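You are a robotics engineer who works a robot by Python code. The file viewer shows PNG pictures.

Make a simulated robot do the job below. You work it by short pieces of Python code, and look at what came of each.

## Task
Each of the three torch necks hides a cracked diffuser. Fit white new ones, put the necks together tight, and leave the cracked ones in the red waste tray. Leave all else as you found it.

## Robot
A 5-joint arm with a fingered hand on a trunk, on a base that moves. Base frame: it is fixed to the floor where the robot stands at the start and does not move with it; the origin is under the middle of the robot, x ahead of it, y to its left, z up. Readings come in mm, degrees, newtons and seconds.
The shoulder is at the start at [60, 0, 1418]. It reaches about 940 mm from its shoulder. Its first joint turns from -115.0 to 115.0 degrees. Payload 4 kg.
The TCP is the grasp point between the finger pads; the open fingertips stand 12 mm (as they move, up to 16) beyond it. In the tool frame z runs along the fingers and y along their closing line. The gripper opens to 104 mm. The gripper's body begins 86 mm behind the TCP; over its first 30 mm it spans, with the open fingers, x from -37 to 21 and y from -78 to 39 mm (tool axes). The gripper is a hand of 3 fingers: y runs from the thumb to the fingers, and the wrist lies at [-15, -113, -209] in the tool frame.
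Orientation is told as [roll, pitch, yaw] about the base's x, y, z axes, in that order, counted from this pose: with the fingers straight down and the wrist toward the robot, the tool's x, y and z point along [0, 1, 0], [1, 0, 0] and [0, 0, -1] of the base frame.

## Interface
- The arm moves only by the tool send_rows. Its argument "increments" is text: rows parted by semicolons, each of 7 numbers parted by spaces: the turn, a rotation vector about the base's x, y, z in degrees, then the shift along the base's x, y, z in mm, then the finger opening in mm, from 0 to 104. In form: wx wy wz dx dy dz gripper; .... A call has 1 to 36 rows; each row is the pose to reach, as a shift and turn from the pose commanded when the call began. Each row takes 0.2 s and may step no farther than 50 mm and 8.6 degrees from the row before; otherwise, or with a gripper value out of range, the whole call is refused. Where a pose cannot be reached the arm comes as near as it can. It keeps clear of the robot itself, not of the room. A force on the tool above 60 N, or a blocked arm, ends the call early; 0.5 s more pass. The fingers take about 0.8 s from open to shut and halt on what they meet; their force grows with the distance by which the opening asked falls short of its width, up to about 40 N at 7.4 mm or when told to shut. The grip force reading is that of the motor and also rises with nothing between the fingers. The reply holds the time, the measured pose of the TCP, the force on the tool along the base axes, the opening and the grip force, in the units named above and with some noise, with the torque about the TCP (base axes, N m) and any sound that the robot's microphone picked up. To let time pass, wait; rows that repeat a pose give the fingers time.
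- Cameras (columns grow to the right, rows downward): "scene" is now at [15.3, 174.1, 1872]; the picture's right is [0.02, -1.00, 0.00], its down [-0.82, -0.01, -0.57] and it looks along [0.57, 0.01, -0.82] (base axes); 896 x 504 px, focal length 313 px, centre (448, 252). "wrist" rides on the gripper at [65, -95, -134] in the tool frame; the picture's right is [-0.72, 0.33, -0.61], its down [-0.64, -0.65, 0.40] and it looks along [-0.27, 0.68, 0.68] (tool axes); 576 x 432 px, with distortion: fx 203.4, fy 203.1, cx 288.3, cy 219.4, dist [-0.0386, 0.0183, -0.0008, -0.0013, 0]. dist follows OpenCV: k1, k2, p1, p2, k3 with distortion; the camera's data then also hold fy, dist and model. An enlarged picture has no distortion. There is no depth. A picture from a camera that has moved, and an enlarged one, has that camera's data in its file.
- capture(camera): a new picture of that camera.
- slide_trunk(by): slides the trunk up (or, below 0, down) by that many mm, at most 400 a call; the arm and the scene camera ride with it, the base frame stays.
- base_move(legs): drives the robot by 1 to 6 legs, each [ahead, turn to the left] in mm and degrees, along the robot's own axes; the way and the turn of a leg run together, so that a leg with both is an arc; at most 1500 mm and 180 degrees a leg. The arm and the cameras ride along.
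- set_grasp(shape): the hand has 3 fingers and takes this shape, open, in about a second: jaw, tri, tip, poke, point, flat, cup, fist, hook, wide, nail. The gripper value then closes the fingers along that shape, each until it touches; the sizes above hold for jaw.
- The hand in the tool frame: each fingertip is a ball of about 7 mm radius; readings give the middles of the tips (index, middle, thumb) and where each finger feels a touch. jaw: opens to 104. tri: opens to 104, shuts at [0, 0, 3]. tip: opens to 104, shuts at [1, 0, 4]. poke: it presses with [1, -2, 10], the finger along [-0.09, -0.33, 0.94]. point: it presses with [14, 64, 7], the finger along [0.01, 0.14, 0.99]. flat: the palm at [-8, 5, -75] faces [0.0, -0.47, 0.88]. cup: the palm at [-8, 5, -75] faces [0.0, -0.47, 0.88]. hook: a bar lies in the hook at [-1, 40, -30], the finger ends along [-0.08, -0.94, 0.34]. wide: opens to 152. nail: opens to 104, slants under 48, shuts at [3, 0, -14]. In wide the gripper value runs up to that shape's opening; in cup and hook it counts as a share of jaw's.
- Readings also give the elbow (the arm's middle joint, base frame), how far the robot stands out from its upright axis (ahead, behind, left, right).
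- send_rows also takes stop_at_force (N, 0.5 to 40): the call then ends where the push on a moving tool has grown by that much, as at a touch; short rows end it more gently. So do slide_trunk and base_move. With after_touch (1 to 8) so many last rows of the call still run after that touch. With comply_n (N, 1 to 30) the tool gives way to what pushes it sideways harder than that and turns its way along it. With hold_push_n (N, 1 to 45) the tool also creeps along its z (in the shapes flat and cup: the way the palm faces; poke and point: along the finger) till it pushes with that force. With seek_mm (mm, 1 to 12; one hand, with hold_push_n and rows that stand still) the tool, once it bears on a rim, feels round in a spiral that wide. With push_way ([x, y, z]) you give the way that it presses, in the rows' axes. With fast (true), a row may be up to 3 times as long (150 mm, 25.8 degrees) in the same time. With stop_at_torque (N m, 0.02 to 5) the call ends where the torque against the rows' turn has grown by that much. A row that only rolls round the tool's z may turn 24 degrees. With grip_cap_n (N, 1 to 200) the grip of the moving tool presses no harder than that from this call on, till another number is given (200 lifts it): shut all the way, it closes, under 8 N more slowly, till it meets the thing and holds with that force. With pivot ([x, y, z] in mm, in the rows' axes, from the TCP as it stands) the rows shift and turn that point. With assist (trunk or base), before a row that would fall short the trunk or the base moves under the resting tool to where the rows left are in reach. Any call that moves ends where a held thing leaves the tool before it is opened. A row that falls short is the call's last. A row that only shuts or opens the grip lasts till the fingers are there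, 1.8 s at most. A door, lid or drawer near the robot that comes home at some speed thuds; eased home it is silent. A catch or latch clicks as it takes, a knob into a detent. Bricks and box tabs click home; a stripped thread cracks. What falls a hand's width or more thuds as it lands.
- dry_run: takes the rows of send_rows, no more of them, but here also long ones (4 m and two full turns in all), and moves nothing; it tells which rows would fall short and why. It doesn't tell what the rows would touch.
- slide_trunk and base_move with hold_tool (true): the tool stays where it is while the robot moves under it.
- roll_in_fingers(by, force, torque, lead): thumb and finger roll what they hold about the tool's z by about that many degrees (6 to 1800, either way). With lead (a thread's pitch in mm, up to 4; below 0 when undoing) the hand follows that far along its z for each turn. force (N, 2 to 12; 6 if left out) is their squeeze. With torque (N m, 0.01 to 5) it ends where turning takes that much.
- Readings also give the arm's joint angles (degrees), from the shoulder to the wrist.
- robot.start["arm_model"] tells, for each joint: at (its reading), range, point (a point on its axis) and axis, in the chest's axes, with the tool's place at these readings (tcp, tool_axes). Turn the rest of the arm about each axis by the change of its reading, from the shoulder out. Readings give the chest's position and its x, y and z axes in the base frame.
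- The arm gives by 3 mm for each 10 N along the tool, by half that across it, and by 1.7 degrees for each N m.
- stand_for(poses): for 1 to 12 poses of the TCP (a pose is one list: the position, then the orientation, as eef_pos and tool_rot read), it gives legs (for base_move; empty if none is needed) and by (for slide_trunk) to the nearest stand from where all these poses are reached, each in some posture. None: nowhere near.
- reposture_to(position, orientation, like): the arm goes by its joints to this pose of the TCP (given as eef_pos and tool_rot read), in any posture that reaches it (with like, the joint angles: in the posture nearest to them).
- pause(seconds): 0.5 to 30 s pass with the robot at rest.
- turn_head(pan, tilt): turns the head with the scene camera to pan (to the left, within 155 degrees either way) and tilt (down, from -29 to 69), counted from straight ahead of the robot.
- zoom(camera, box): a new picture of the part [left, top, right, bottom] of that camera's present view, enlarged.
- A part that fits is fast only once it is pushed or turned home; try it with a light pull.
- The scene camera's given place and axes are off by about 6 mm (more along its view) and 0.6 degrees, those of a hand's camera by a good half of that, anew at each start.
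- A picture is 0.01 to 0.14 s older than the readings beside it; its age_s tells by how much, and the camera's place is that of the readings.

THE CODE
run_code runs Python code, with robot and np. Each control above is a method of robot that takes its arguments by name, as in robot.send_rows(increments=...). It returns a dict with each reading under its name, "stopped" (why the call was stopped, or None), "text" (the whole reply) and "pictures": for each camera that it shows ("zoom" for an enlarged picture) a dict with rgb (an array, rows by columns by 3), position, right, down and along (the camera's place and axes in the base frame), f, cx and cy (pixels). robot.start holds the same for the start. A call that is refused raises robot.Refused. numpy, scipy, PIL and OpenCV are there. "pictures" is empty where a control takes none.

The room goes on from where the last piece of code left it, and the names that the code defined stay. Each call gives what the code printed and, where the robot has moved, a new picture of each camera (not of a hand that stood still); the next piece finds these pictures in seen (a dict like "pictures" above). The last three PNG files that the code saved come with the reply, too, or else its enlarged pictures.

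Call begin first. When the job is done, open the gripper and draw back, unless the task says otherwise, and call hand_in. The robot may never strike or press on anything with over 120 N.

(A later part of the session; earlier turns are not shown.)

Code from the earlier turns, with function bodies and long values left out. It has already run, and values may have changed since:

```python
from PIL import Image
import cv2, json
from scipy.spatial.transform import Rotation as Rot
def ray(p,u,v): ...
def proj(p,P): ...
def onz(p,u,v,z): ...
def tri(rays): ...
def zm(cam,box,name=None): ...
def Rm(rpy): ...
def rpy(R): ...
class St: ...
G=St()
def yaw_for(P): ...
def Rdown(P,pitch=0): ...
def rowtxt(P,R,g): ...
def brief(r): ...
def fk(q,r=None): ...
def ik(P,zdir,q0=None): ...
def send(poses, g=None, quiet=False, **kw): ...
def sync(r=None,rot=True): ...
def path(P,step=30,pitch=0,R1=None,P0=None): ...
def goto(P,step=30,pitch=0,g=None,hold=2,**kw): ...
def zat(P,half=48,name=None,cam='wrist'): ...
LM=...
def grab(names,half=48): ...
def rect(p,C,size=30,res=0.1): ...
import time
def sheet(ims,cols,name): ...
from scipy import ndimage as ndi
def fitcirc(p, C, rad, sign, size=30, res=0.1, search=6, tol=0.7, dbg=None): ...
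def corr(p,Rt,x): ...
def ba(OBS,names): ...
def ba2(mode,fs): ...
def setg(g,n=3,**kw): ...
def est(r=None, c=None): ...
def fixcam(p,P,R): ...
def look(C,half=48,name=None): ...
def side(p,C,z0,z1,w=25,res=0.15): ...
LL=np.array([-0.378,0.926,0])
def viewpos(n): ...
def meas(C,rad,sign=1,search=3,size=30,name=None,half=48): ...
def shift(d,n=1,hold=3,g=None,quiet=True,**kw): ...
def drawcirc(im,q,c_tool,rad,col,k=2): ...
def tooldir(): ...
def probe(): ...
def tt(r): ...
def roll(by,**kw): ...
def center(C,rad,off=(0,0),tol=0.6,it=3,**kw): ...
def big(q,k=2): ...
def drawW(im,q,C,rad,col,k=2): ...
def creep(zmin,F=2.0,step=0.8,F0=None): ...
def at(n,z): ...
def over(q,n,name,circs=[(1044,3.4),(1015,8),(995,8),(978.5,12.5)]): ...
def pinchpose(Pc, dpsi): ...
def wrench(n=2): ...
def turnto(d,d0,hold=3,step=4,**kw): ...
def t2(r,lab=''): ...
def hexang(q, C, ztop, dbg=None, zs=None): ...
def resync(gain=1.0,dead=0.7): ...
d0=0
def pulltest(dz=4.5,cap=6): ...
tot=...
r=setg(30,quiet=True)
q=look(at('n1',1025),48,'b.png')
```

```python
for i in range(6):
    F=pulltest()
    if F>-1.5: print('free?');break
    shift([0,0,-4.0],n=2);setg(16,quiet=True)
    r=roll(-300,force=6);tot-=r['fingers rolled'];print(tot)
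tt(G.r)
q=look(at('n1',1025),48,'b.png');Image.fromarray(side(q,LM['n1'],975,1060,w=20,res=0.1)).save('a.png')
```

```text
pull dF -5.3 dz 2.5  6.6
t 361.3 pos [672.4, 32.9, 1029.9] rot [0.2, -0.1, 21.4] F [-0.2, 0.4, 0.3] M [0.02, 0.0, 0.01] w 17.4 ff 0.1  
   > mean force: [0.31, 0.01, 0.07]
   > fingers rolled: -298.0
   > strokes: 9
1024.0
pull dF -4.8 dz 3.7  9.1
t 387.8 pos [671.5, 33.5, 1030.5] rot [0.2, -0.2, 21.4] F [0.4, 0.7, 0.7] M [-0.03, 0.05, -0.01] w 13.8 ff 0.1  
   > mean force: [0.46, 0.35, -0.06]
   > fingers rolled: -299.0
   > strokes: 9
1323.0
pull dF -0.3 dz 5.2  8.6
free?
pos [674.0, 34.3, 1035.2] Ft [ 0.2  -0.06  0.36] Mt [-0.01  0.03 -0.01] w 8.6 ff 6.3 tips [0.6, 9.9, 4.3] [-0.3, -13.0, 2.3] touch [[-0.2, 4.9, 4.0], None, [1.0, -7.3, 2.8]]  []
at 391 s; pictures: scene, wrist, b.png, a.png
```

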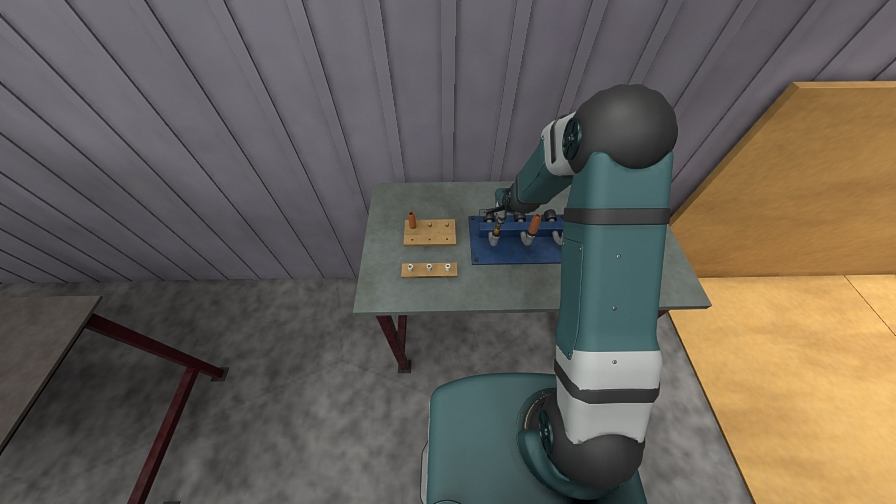

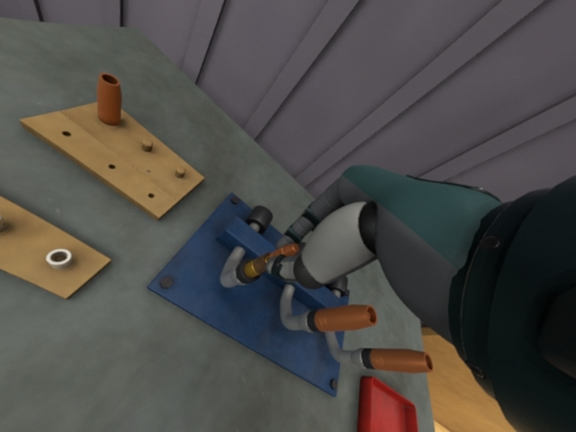

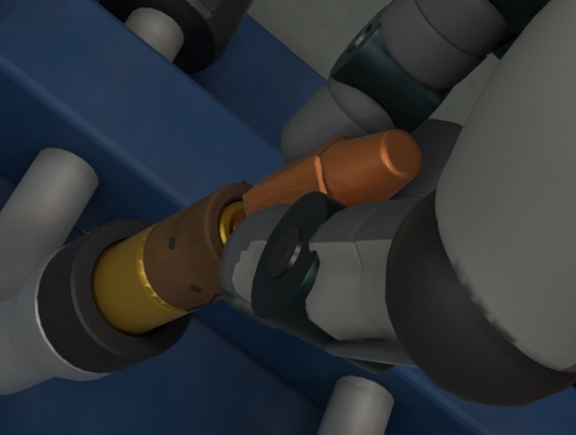

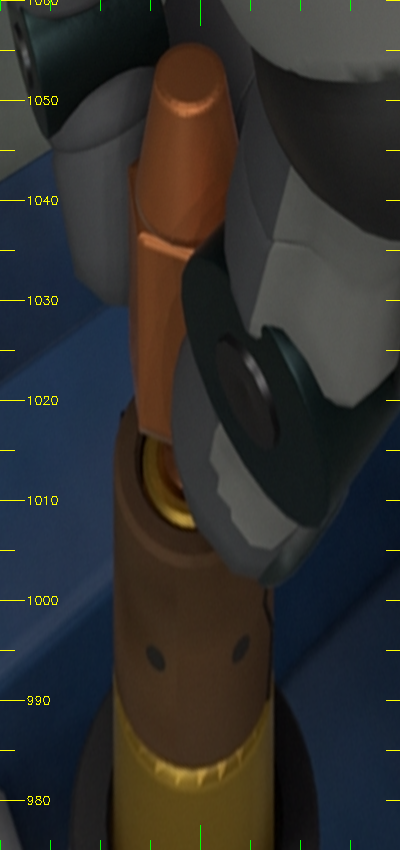

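```python
r=shift([0,0,30],n=10,stop_at_force=3);tt(r)
q=look(at('n1',1040),48,'b.png');Image.fromarray(side(q,LM['n1'],985,1095,w=20,res=0.12)).save('a.png')
zs=zat(at('n1',1040),30,'c.png',cam='scene')
```

```text
pos [672.2, 33.5, 1066.0] Ft [-0.12  0.09  0.45] Mt [ 0.04 -0.01 -0.01] w 8.6 ff 6.2 tips [0.6, 9.9, 4.3] [-0.3, -13.0, 2.3] touch [[-0.3, 5.4, 4.2], None, [1.1, -6.3, 2.9]]  []
at 393 s; pictures: scene, wrist, b.png, a.png, c.png
```

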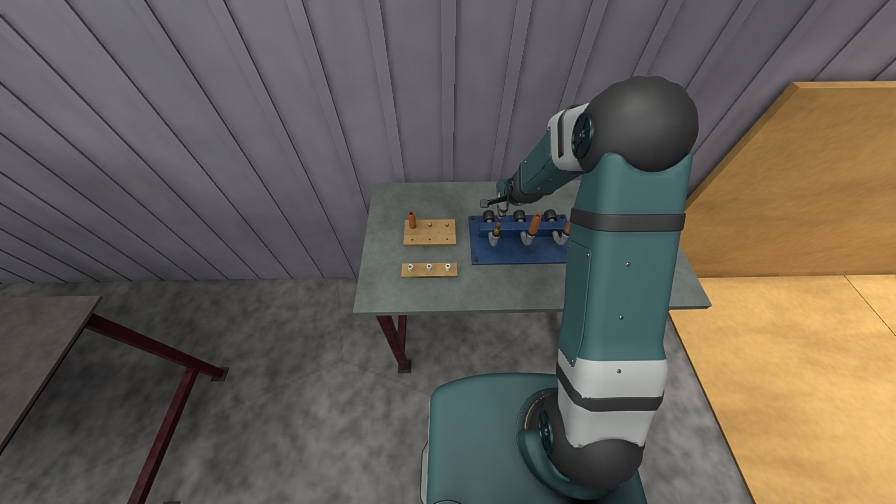

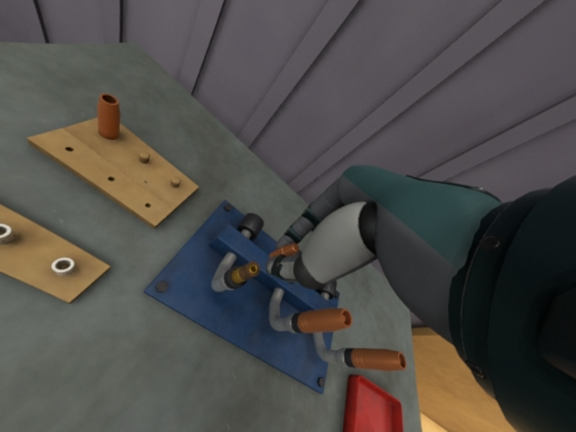

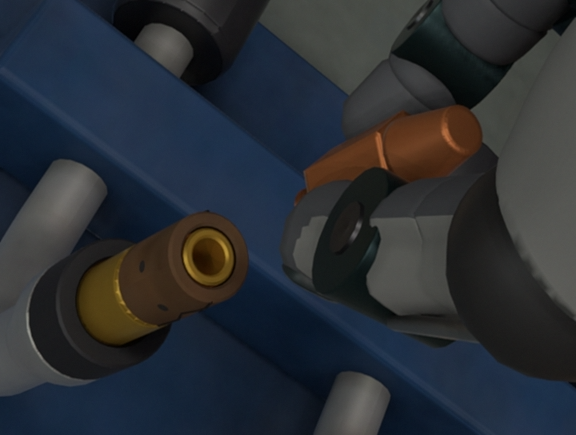

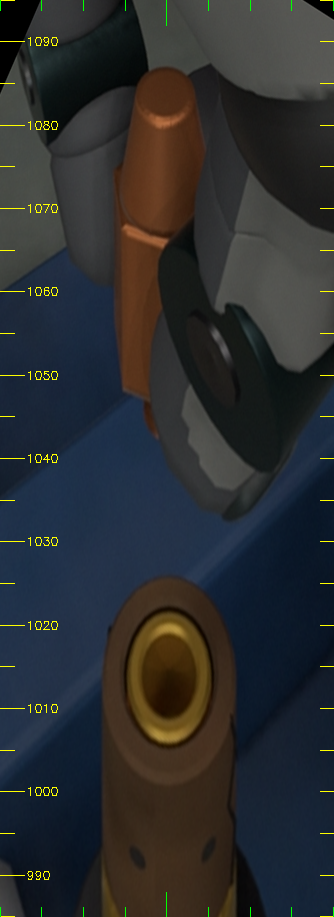

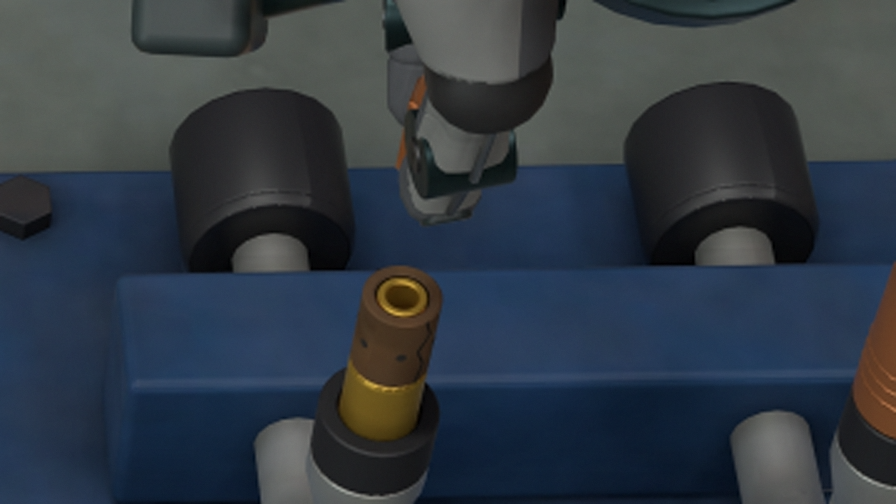

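```python
def toolcam(q):
    c=dict(q);R=q['R'];c['position']=R.T@(q['position']-q['P'])
    for k in ['right','down','along']: c[k]=R.T@q[k]
    return c
def pjv(c,Pw):
    d=np.asarray(Pw,float)-c['position'];z=d@c['along'];return np.stack([c['cx']+c['f']*(d@c['right'])/z,c['cy']+c['f']*(d@c['down'])/z],-1)
def tipmodel(x,cam):
    # x: px,py,pz (hex top centre in tool frame), tiltx, tilty (deg), hex angle ; tool z is down
    Rr=Rot.from_euler('xy',x[3:5],degrees=True).as_matrix();o=np.array(x[:3])
    T=lambda V:o+np.asarray(V,float)@Rr.T
    cd=Rr.T@(cam-o);ang=np.arctan2(cd[1],cd[0])
    a=np.radians(x[5]+60*np.arange(7));V=np.c_[6.75*np.cos(a),6.75*np.sin(a),np.full(7,0.3)]
    fn=[np.cos(a[i]+np.pi/6-ang) for i in range(6)];S=[]
    t=np.linspace(0.08,0.92,10)[:,None]
    for i in range(6):
        if fn[i]>0.05:
            S.append(T(V[i]+(V[i+1]-V[i])*t));S.append(T(V[i]+(V[i+1]-V[i])*t+[0,0,17.5]))
        if fn[i]>0.05 or fn[i-1]>0.05: S.append(T(V[i]+np.array([0,0,17.5])*np.linspace(0.04,0.96,22)[:,None]))
    b=ang+np.pi+np.linspace(-1.35,1.35,20);S.append(T(np.c_[3.45*np.cos(b),3.45*np.sin(b),np.full(20,-10.7)]))
    for sg in [-1,1]:
        b=ang+sg*(np.pi/2+0.22);u=np.array([np.cos(b),np.sin(b),0])
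        S.append(T(u*5.6+(u*3.55+[0,0,-10.6]-u*5.6)*np.linspace(0.3,0.95,12)[:,None]))
    b=ang+np.linspace(-1.6,1.6,14);stud=T(np.c_[3*np.cos(b),3*np.sin(b),np.full(14,STUD+18)])
    return S,stud,T([0,0,18+STUD])
STUD=10
def copper(rgb):
    f=ndi.gaussian_filter(rgb.astype(float),(0.7,0.7,0));return (f[...,0]-f[...,2])/(f.sum(-1)+10),np.log(f.sum(-1)+15)
def drawtip(q,x,name):
    c=toolcam(q);im=big(q,3);S,stud,e=tipmodel(x,c['position'])
    for s_ in S+[stud]: cv2.polylines(im,[((pjv(c,s_)*3+1)*16).astype(np.int32)],False,(0,255,0),1,cv2.LINE_AA,4)
    uv=(pjv(c,np.array(x[:3])+[0,0,6])*3).astype(int);u0=max(0,uv[0]-450);v0=max(0,uv[1]-330)
    Image.fromarray(im[v0:v0+660,u0:u0+900]).save(name)
from scipy.optimize import minimize
def fittip(q,x0,name=None,ysd=0.5,free_ang=True):
    c=toolcam(q);cu,lg=copper(q['rgb'])
    cm=cu>0.2; near=ndi.binary_dilation(cm,iterations=5)
    grey=(cu<0.08)&(cu>-0.06)
    def prep(sg):
        out=[]
        for im_,k in [(cu,1/0.03),(lg,1/0.06)]:
            gy,gx=np.gradient(ndi.gaussian_filter(im_,sg));out.append((gx*k*max(1,sg)*near,gy*k*max(1,sg)*near))
        return out
    def score(x,GG):
        S,_,_=tipmodel(x,c['position']);tot=0
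        for s_ in S:
            uv=pjv(c,s_);d=np.gradient(uv,axis=0);n=np.c_[-d[:,1],d[:,0]];n/=np.linalg.norm(n,axis=1)[:,None]
            e=0
            for gx,gy in GG: e=e+np.abs(ndi.map_coordinates(gx,uv.T[::-1],order=1)*n[:,0]+ndi.map_coordinates(gy,uv.T[::-1],order=1)*n[:,1])
            tot+=np.tanh(e/2).sum()
        return -tot/10+0.15*(((x[1]-x0[1])/ysd)**2+((x[2]-x0[2])/1.5)**2+(x[3]/3)**2+(x[4]/5)**2)
    GG=prep(2.5);cands=[]
    for th in (range(0,60,10) if free_ang else [x0[5]]):
        best=min(((score(np.array([x0[0]+dx,x0[1],x0[2]+dz,0,0,th]),GG),dx,dz) for dx in np.arange(-2,2.1,0.5) for dz in np.arange(-3,3.1,0.75)))
        cands.append((best[0],np.array([x0[0]+best[1],x0[1],x0[2]+best[2],0,0,th])))
    cands.sort(key=lambda t:t[0]);outs=[];G1=prep(1.0)
    for _,x in cands[:3]:
        for g_ in [GG,G1]:
            sim=np.vstack([x,x+np.diag([.4,.4,.4,1.5,1.5,4])])
            o=minimize(score,x,args=(g_,),method='Nelder-Mead',options=dict(initial_simplex=sim,xatol=0.03,fatol=0.005,maxfev=350));x=o.x
        outs.append((o.fun,x))
    f,x=min(outs,key=lambda t:t[0]);e=tipmodel(x,c['position'])[2]
    if name: drawtip(q,x,name)
    print('tip',x,'score %.1f'%f,'stud end',e);return x,e
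t0=time.time()
q=look(G.P+[0,0,-8],48);xt,et=fittip(q,[0.3,-1.0,-6,0,0,0],'a.png');print(time.time()-t0)
o=meas(at('n1',1015),5.2,sign=-1,name='b.png')
```

```text
tip [ 0.33 -1.07 -6.74  2.28  0.69 52.29] score -10.4 stud end [ 0.67 -2.19 21.24]
8.29037356376648
meas [ 671.27   32.94 1015.  ] r 4.98 n 72 tool [-0.23 -1.4  51.37] P [ 672.44   33.5  1066.38] rpy [ 0.15 -0.12 21.43]
at 393 s; pictures: a.png, b.png
```

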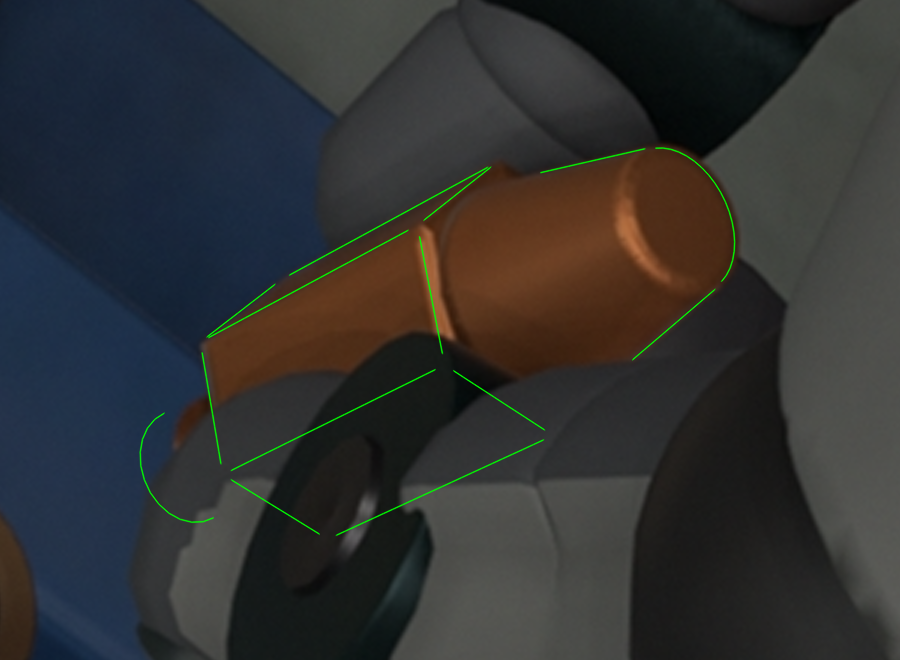

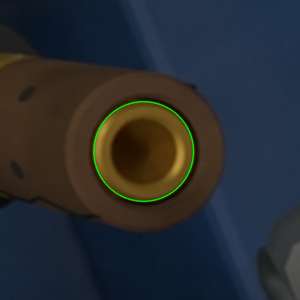

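```python
STUD=6
FEAT={'h1':(3.78,1),'h2':(3.78,1),'h3':(3.78,1)}
def reloc(feats,prior=0.5,verbose=True):
    # feats: list of (C,rad,sign). returns visually corrected tool pose
    rays=[];P=R=None
    for C,rad,sg in feats:
        q=look(C,48);P,R=q['P'],q['R'];o=fitcirc(q,C,rad,sg,search=2.5)
        if o is None or o[2]<28 or abs(o[1]-rad)>0.3:
            if verbose: print('   feat miss',None if o is None else o)
            continue
        d=o[0]-q['position'];rays.append((np.array(C),q['position'],d/np.linalg.norm(d)))
    A=np.eye(3)/prior**2;b=np.zeros(3)
    for C,o,d in rays:
        M=(np.eye(3)-np.outer(d,d))/0.15**2;A+=M;b+=M@(C-o)
    t=np.linalg.solve(A,b)
    if verbose: print('   reloc t',t,'n',len(rays),'res',[round(float(np.linalg.norm(np.cross(C-o-t,d))),2) for C,o,d in rays])
    return P+t,R
def align(target,ptool,feats,tol=0.35,it=5,gain=0.7):
    for i in range(it):
        P,R=reloc(feats);e=(np.array(target)-(P+R@np.array(ptool)));print(' align err',e,'z',P[2])
        if np.linalg.norm(e[:2])<tol or i==it-1: break
        shift([e[0]*gain,e[1]*gain,0])
    return e,P,R
HF=[(LM[h],3.78,1) for h in ['h1','h2','h3']]
et=np.array([0.5,-1.6,17.2])
tg=LM['h3']-Rdown(LM['h3'])@et
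goto([G.P[0],G.P[1],1085],quiet=True);goto([tg[0],tg[1],1085],step=25,quiet=True);goto([tg[0],tg[1],920],step=25,quiet=True);r=goto([tg[0],tg[1],898],step=6,quiet=True);tt(r)
e,P,R=align(LM['h3'],et,HF)
q=look(G.P+[0,0,-12],48);xt,et2=fittip(q,[0.3,-1.1,-6.7,0,0,52],'a.png')
im=big(q);drawW(im,q,LM['h3'],3.78,(255,255,0));drawcirc(im,q,et,3,(0,255,0));Image.fromarray(im).save('b.png')
```

```text
pos [672.4, 195.3, 900.5] Ft [-0.34 -0.09 -0.08] Mt [0. 0. 0.] w 8.6 ff 5.6 tips [0.6, 9.9, 4.3] [-0.3, -13.0, 2.3] touch [[-0.3, 4.9, 4.0], None, [1.0, -7.0, 2.8]]  []
   reloc t [-0.06  0.5   0.47] n 3 res [0.14, 0.07, 0.16]
 align err [ -0.01   0.23 -19.5 ] z 901.2822951208736
tip [ 0.2  -0.71 -6.97  3.31  0.71 55.56] score -9.5 stud end [ 0.5  -2.09 16.99]
at 400 s; pictures: scene, wrist, a.png, b.png
```

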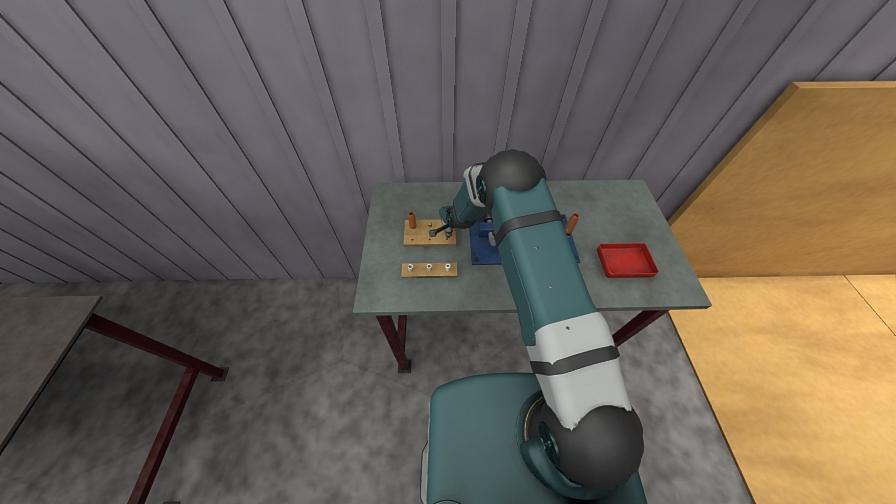

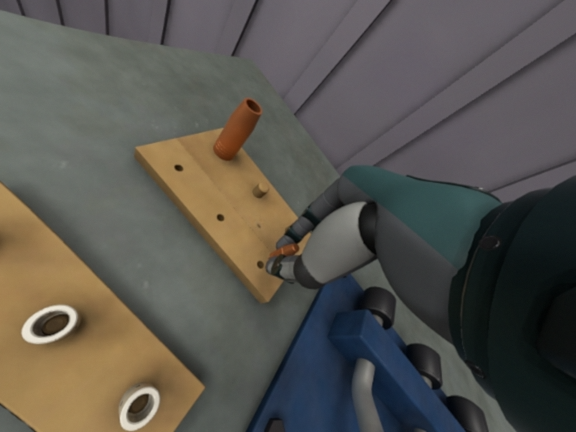

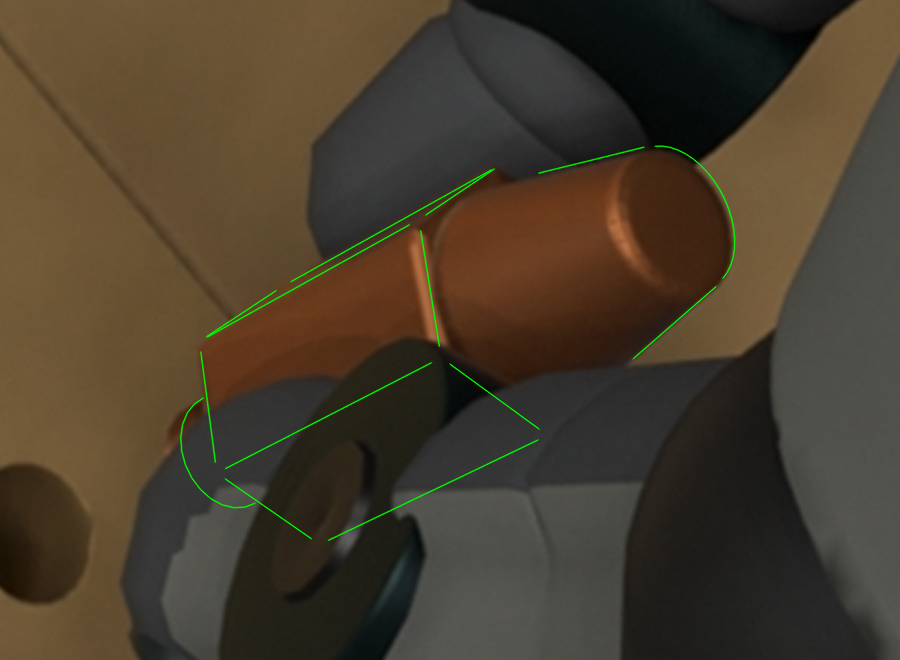

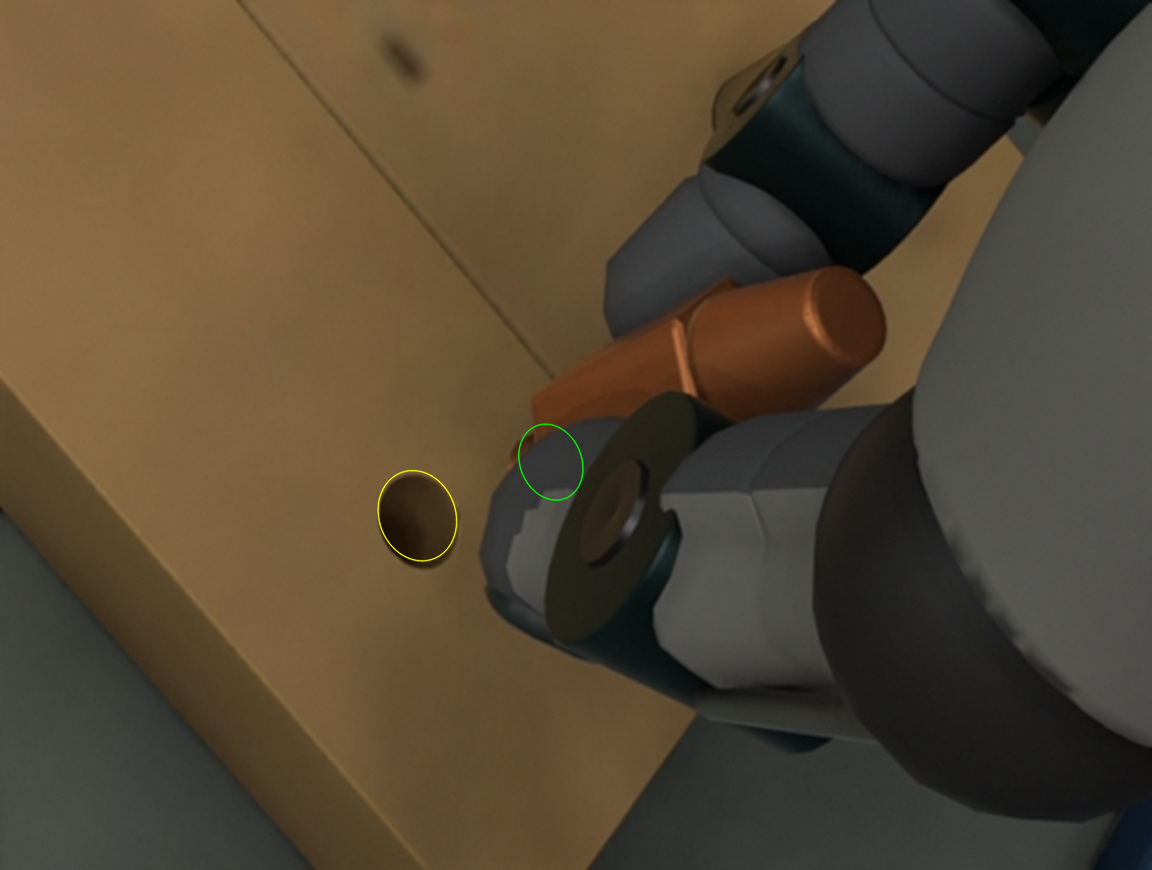

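```python
STUD=7.5;et=np.array([0.5,-1.7,18.6])
r=shift([0,0,-14],n=4);tt(r)
e,P,R=align(LM['h3'],et,HF[:2])
def insert(depth,F=1.5,step=1.0,verbose=True):
    F0=np.mean([robot.pause(seconds=0.6)['mean force'] for i in range(2)],0);z0=G.P[2];log=[]
    while z0-G.P[2]<depth:
        r=shift([0,0,-step],hold=3);dF=np.array(r['mean force'])-F0;log.append((round(r['eef_pos'][2],1),np.round(G.R.T@dF,1).tolist()))
        if dF[2]>F or np.linalg.norm(dF[:2])>3: break
    if verbose: print(log)
    tt(r);return r
r=insert(14)
P,R=reloc(HF[:2]);print('stud end',P+R@et)
q=look(G.P+[0,0,-12],48,'a.png')
```

```text
pos [672.4, 195.3, 885.7] Ft [0.3  0.01 0.06] Mt [ 0.   -0.04 -0.01] w 8.6 ff 5.6 tips [0.6, 9.9, 4.3] [-0.3, -13.0, 2.3] touch [[-0.1, 4.6, 3.6], None, [1.4, -6.9, 2.4]]  []
   reloc t [ 0.46 -0.28  0.52] n 2 res [0.13, 0.13]
 align err [-0.26 -0.41 -3.28] z 886.4635863666687
   reloc t [ 0.48 -0.33  0.52] n 2 res [0.13, 0.13]
 align err [-0.28 -0.46 -3.3 ] z 886.4779511802074
   reloc t [ 0.49 -0.3   0.54] n 2 res [0.12, 0.13]
 align err [-0.28 -0.54 -3.1 ] z 886.2816924287271
   reloc t [ 0.2  -0.66  0.18] n 2 res [0.1, 0.15]
 align err [ 0.29  0.67 -3.03] z 886.2075541610885
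   reloc t [ 0.78 -0.9   0.25] n 2 res [0.08, 0.13]
 align err [-0.15  0.27 -2.72] z 885.8996399124931
[(883.5, [-0.1, -0.5, 0.1]), (883.4, [0.0, -0.4, 0.0]), (883.2, [-0.2, -0.2, 0.3]), (881.5, [0.0, 0.0, 0.1]), (879.9, [0.0, -0.1, -0.2]), (878.2, [0.1, -0.3, -0.1]), (878.0, [0.4, -0.3, 0.1]), (876.8, [0.4, 0.0, 0.1]), (876.7, [-0.0, -0.3, -0.5]), (876.5, [-0.1, -0.2, -2.7])]
pos [674.2, 194.2, 876.5] Ft [-0.29  0.09 -2.55] Mt [-0.02  0.05  0.02] w 9.3 ff 6.1 tips [1.4, 9.3, 4.1] [-0.3, -13.0, 2.3] touch [[1.2, 7.0, 7.6], None, [0.5, -7.2, 2.7]]  []
   reloc t [0.43 0.43 1.17] n 2 res [0.21, 0.14]
stud end [671.79 194.69 857.99]
at 416 s; pictures: scene, wrist, a.png
```

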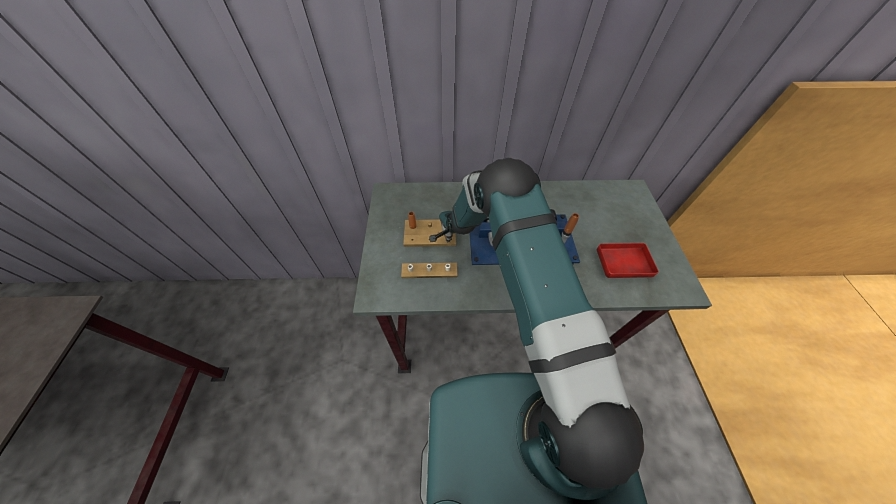

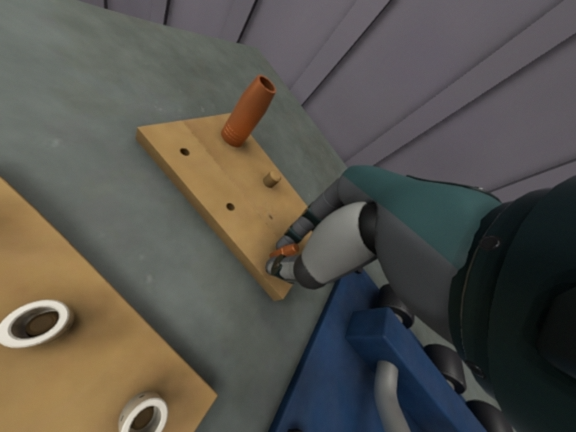

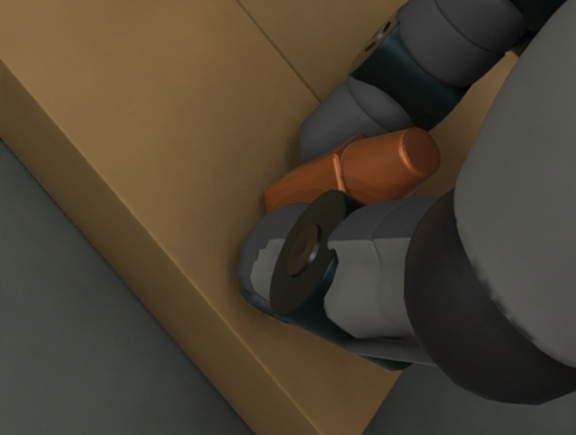

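```python
r=shift([0,0,1.0]);r=setg(12,quiet=True);r=setg(26,quiet=True);tt(r)
r=shift([0,0,45],n=5);q=look(LM['h3']+[0,0,15],48,'a.png');print(hexang(q,LM['h3'],882.4))
LM['n1'][:2]=[671.6,33.05]
goto([G.P[0],G.P[1],1070],quiet=True,g=30);goto(at('n1',1070),quiet=True);r=goto(at('n1',1035),step=8,quiet=True)
SP=lambda n:[(at(n,1015),5.0,-1)]
e,P,R=align(at('n1',1015),[0,-0.6,20],SP('n1'),tol=0.6)
q=look(at('n1',1010),48);over(q,'n1','b.png',[(1015,5),(1015,8),(995,8),(978.5,12.5),(978.5,8.6)])
```

```text
pos [674.0, 194.3, 876.2] Ft [-0.08  0.12 -0.66] Mt [-0.02 -0.   -0.03] w 27.5 ff 0.1 tips [0.0, 19.1, 2.8] [-0.3, -21.7, 2.8] touch None  []
[  0.05  12.     0.2   -0.4  882.4 ]
   reloc t [1.19 0.2  0.87] n 1 res [0.13]
 align err [-0.13  0.51 -1.83] z 1036.829253673896
axis in tool [0.28 0.72 0.  ]
at 426 s; pictures: scene, wrist, a.png, b.png
```

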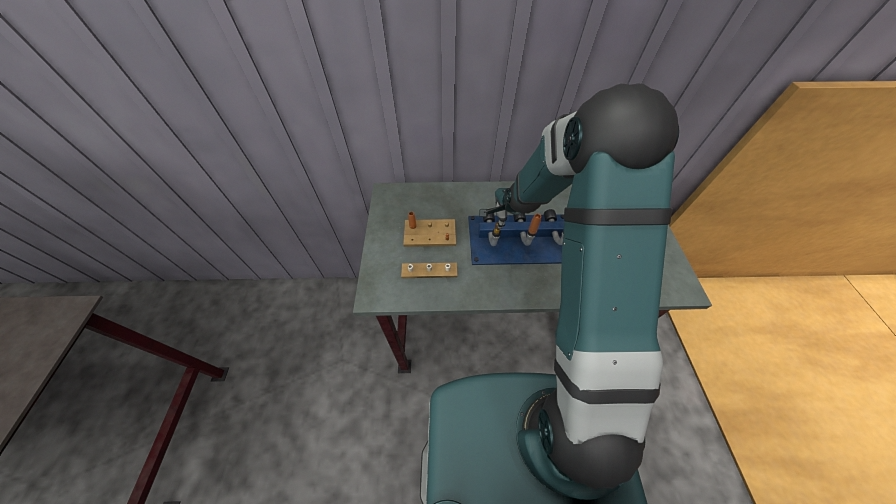

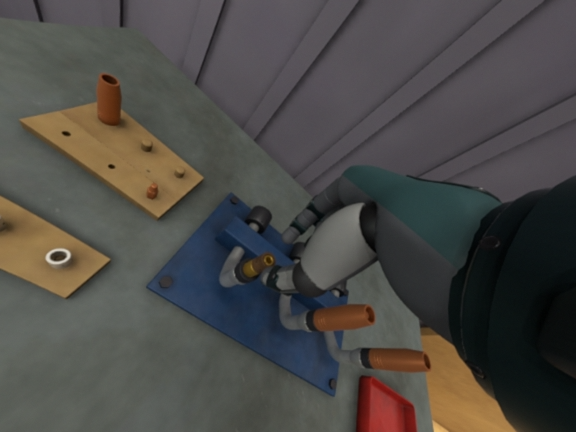

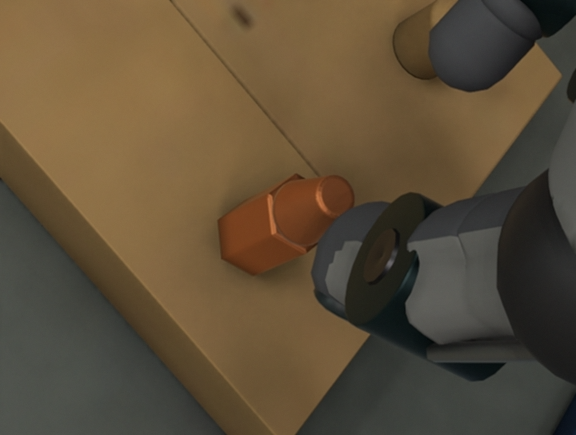

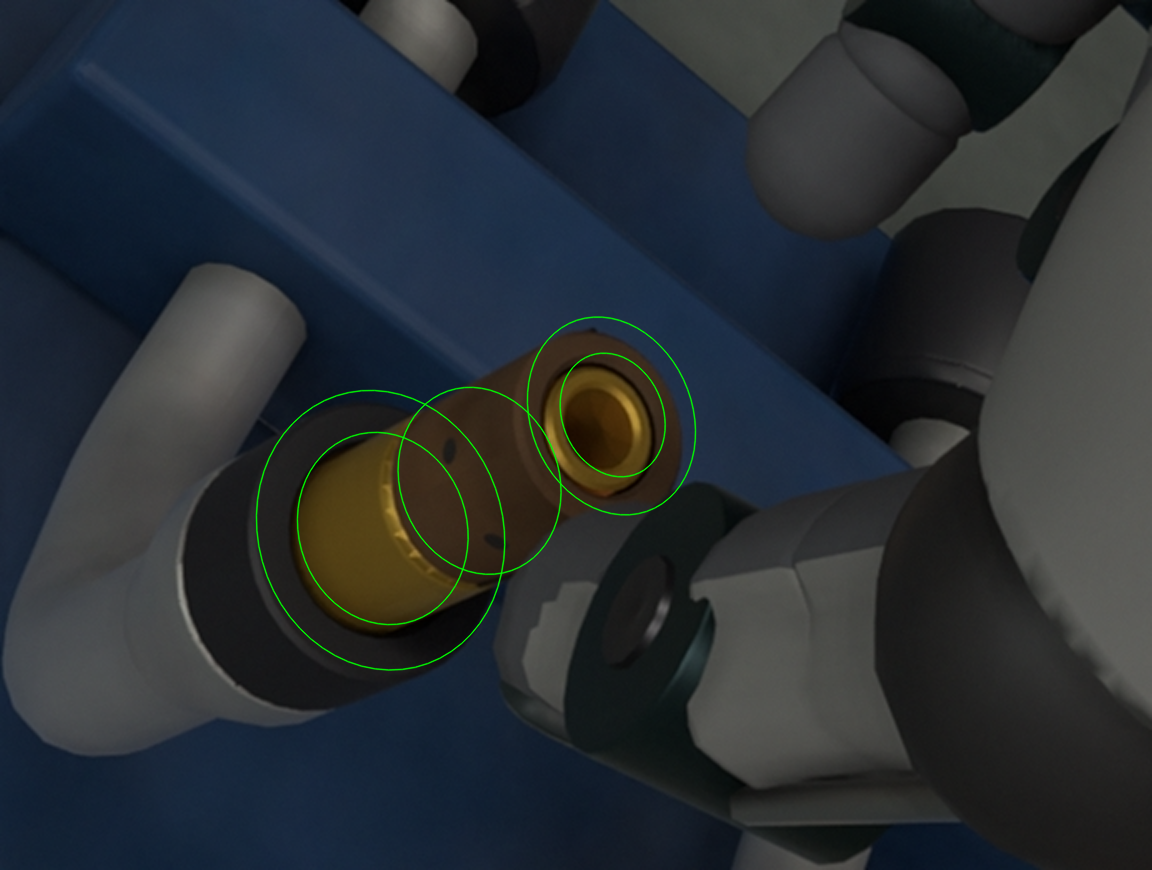

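```python
r=shift([0,0,1010.5-P[2]],n=5,stop_at_force=3);tt(r)
r=setg(21,quiet=True);r=setg(0,n=4,grip_cap_n=5,quiet=True);tt(r)
for dz in [3,4]:
    r=shift([0,0,dz],n=3);tt(r)
q=look(at('n1',1010),48,'a.png')
if r['mean force'][2]>-2:
    r=shift([0,0,40],n=10,stop_at_force=3);tt(r)
q=look(at('n1',1025),48,'b.png');Image.fromarray(side(q,LM['n1'],970,1080,w=20,res=0.12)).save('c.png')
```

```text
pos [671.8, 32.8, 1009.8] Ft [-0.04 -0.22 -0.15] Mt [-0.02 -0.01  0.01] w 30.7 ff 0.0 tips [-0.6, 20.5, 3.6] [0.3, -23.4, 3.4] touch None  []
pos [671.5, 32.8, 1010.2] Ft [-0.02 -0.38 -0.42] Mt [-0.03  0.02  0.01] w 15.9 ff 4.1 tips [1.6, 14.6, 5.1] [-0.4, -14.0, 2.7] touch [[-0.2, 8.5, 3.2], None, [-1.3, -7.7, 2.7]]  []
pos [671.6, 34.8, 1011.7] Ft [ 0.25 -0.92  0.37] Mt [0.03 0.   0.  ] w 13.7 ff 4.7 tips [1.5, 13.1, 4.4] [-0.4, -14.0, 2.7] touch [[0.6, 7.8, 4.2], None, [-2.3, -7.8, 3.8]]  []
pos [672.7, 34.1, 1016.7] Ft [ 0.14 -2.06  0.42] Mt [ 0.04 -0.01 -0.02] w 15.5 ff 3.3 tips [1.1, 12.8, 3.2] [1.2, -14.1, 3.9] touch [[0.1, 7.3, 2.8], None, [-0.5, -10.0, 2.6]]  []
pos [673.9, 34.1, 1057.1] Ft [-0.15  0.02 -0.12] Mt [0.01 0.02 0.03] w 15.3 ff 2.9 tips [0.1, 14.6, 4.5] [-0.2, -14.0, 3.5] touch [[-0.3, 8.5, 3.2], None, [-2.4, -6.7, 3.6]]  []
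at 436 s; pictures: scene, wrist, a.png, b.png, c.png
```

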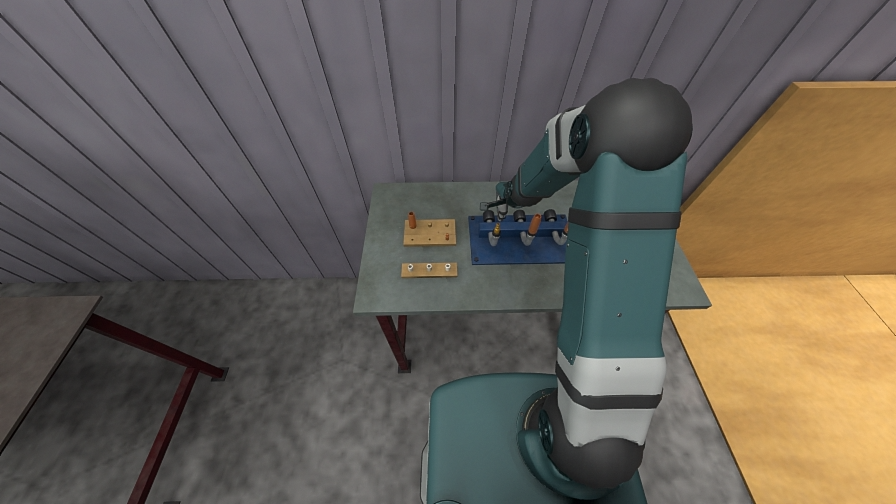

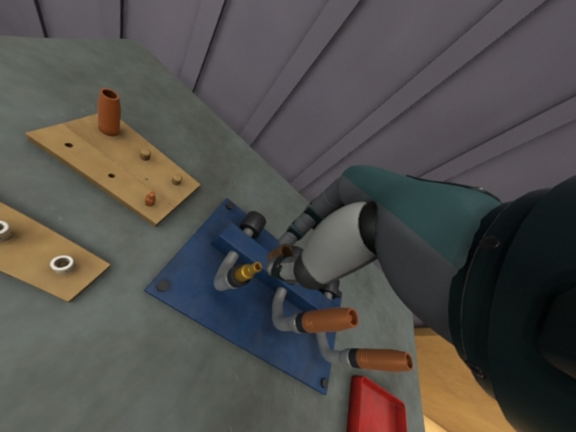

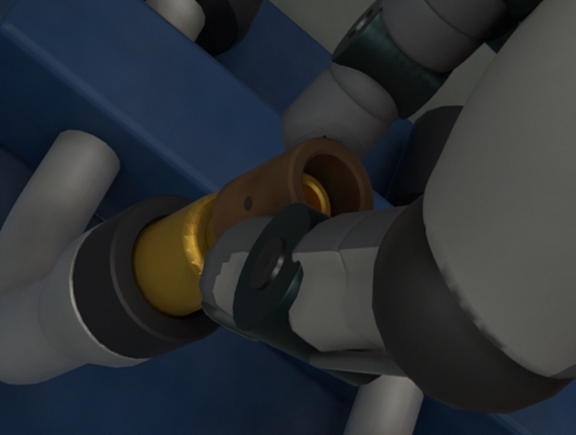

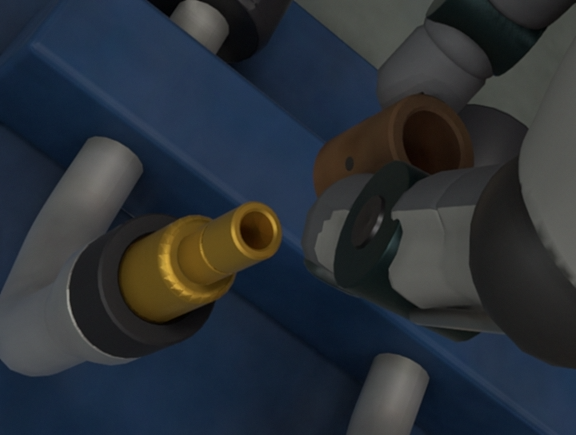

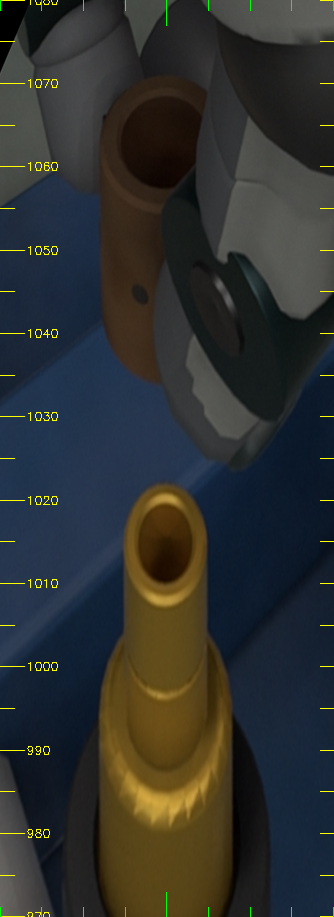

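```python
r=shift([0,0,1090-G.P[2]],n=3,grip_cap_n=6)
r=goto([800,-385,1090],step=25,quiet=True);r=goto([800,-385,960],step=20,quiet=True);tt(r)
q=look([805,-392,855],110,'b.png');im=rect(q,np.array([805,-392,852]),220,0.3)
Image.fromarray(im).save('a.png')
```

```text
pos [799.7, -384.0, 959.9] Ft [0.25 0.3  0.25] Mt [ 0.01 -0.    0.06] w 14.1 ff 2.4 tips [0.1, 14.6, 4.5] [-0.2, -12.8, 3.2] touch [[-0.5, 8.0, 3.8], None, [-1.7, -6.5, 3.0]]  []
at 444 s; pictures: scene, wrist, b.png, a.png
```

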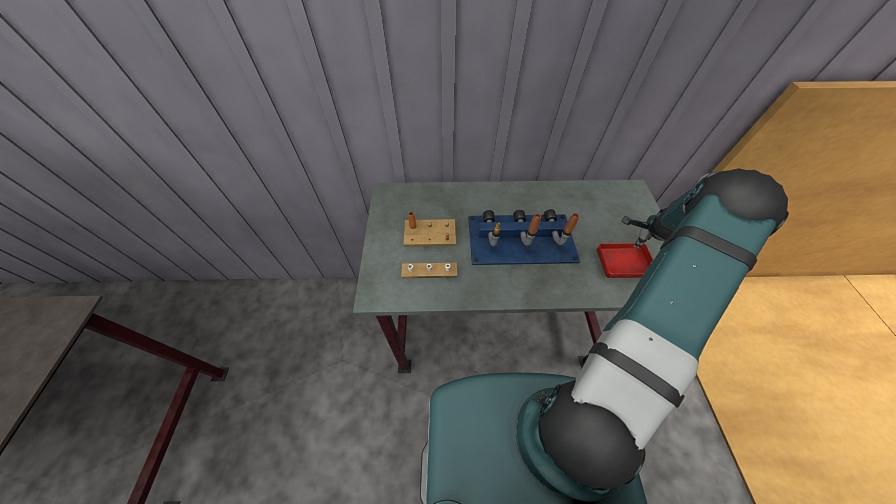

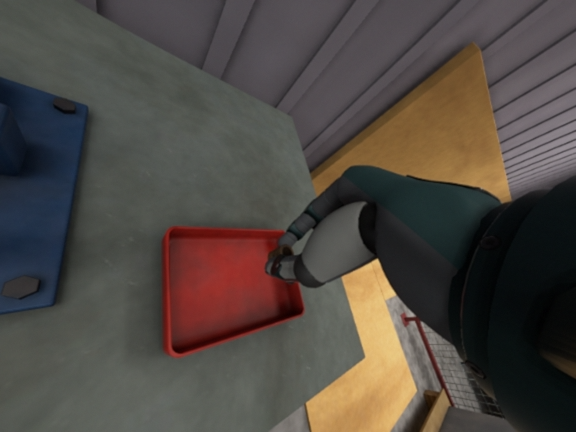

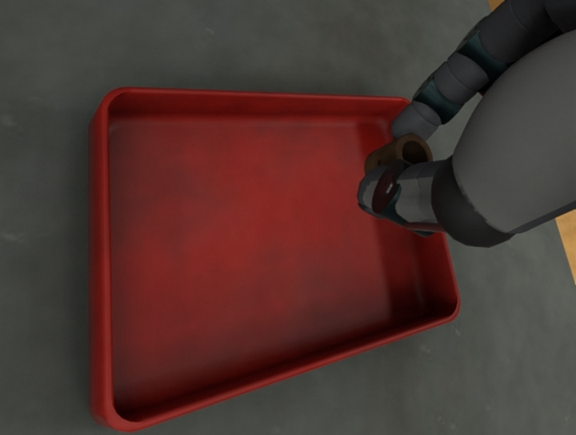

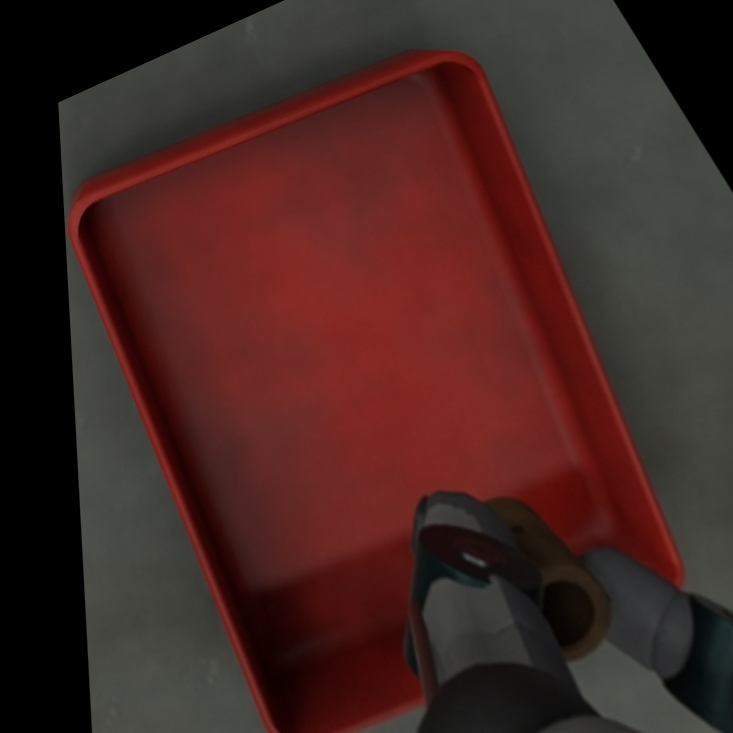

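```python
TR=np.array([801,-392,851.])
def totray(k):
    t=TR+LL*30*k
    goto([t[0],t[1],960],quiet=True);r=goto([t[0],t[1],876],step=12,quiet=True,stop_at_force=3);tt(r)
    r=insert(22,F=1.0,step=1.5)
    return r
r=totray(-1)
q=look(G.P,56,'a.png')
```

```text
pos [813.0, -419.4, 877.2] Ft [-0.11  0.53 -0.14] Mt [ 0.03  0.02 -0.01] w 14.1 ff 3.0 tips [0.5, 14.0, 3.1] [-0.2, -12.8, 3.2] touch [[-0.9, 9.0, 3.0], None, [-2.1, -6.8, 3.3]]  []
[(873.9, [0.0, 0.0, -0.1]), (874.2, [-0.4, 0.1, 0.4]), (872.4, [-0.5, 0.3, 0.0]), (870.7, [-0.5, -0.0, 0.2]), (870.3, [-0.2, 0.1, -0.8]), (868.5, [0.1, 0.3, -1.7])]
pos [814.5, -420.0, 868.5] Ft [ 0.35  0.03 -1.67] Mt [-0.02  0.02 -0.04] w 14.1 ff 3.2 tips [1.1, 13.1, 3.0] [-0.2, -12.8, 3.2] touch [[-2.0, 7.8, 3.3], None, [-1.9, -6.3, 2.1]]  []
at 455 s; pictures: scene, wrist, a.png
```

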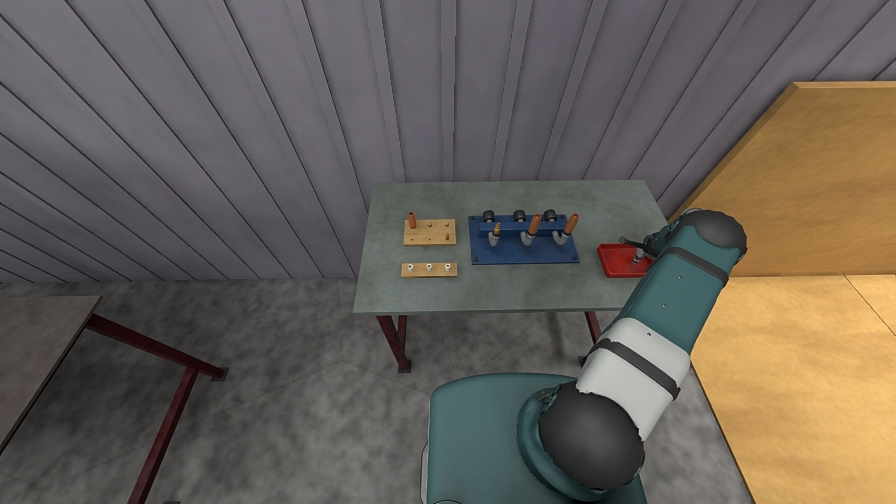

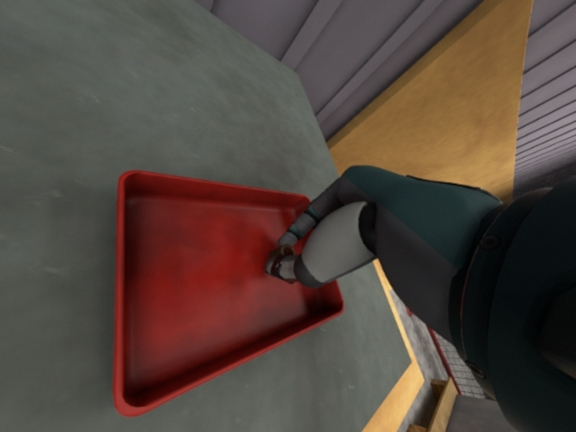

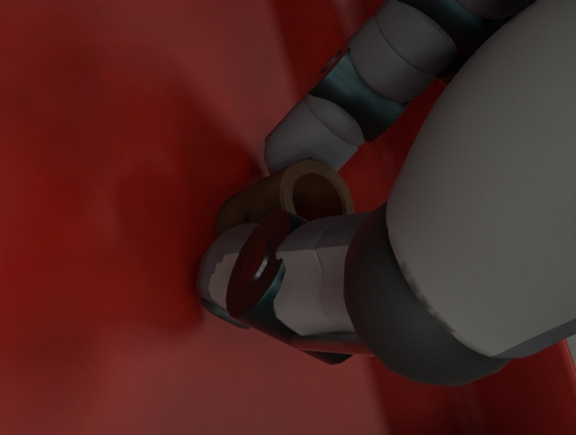

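```python
r=shift([0,0,0.6]);r=setg(20,quiet=True);r=setg(30,quiet=True)
r=shift([0,0,60],n=5);tt(r);q=look(TR-30*LL+[0,0,10],56,'c.png')
goto([790,-390,1085],quiet=True);goto([600,20,1085],quiet=True);goto([*LM['d3'][:2],1000],quiet=True)
for d in ['d1','d2','d3']: LM[d][2]=882
r=goto([*LM['d3'][:2],903],step=12,quiet=True,hold=4);tt(r)
C=center(LM['d3'],5.45,off=(0,-0.3),name='a.png')
q=look(LM['d3']-[0,0,8],48);im=big(q)
for z_,r_ in [(882,5.45),(882,8),(862,8)]: drawW(im,q,[C[0],C[1],z_],r_,(0,255,0))
Image.fromarray(im).save('b.png')
```

```text
pos [814.1, -420.8, 927.8] Ft [-0.22 -0.14 -0.04] Mt [ 0.    0.03 -0.02] w 29.5 ff 0.0 tips [0.4, 21.4, 3.7] [-0.4, -22.0, 3.0] touch None  []
pos [559.1, 151.3, 904.1] Ft [ 0.1   0.28 -0.2 ] Mt [ 0.05  0.04 -0.  ] w 29.5 ff 0.1 tips [-0.4, 22.0, 3.6] [-0.4, -22.0, 3.0] touch None  []
meas [558.58 149.89 882.  ] r 5.42 n 50 tool [-0.3  -0.91 22.72] P [559.05 150.72 904.72] rpy [-0.13 -0.08 38.46]
meas [558.6 149.9 882. ] r 5.42 n 50 tool [-0.31 -0.88 22.76] P [559.04 150.71 904.76] rpy [-0.13 -0.07 38.47]
meas [558.53 149.9  882.  ] r 5.42 n 52 tool [-0.31 -0.96 22.66] P [559.04 150.77 904.66] rpy [-0.13 -0.07 38.47]
at 473 s; pictures: scene, wrist, c.png, a.png, b.png
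```

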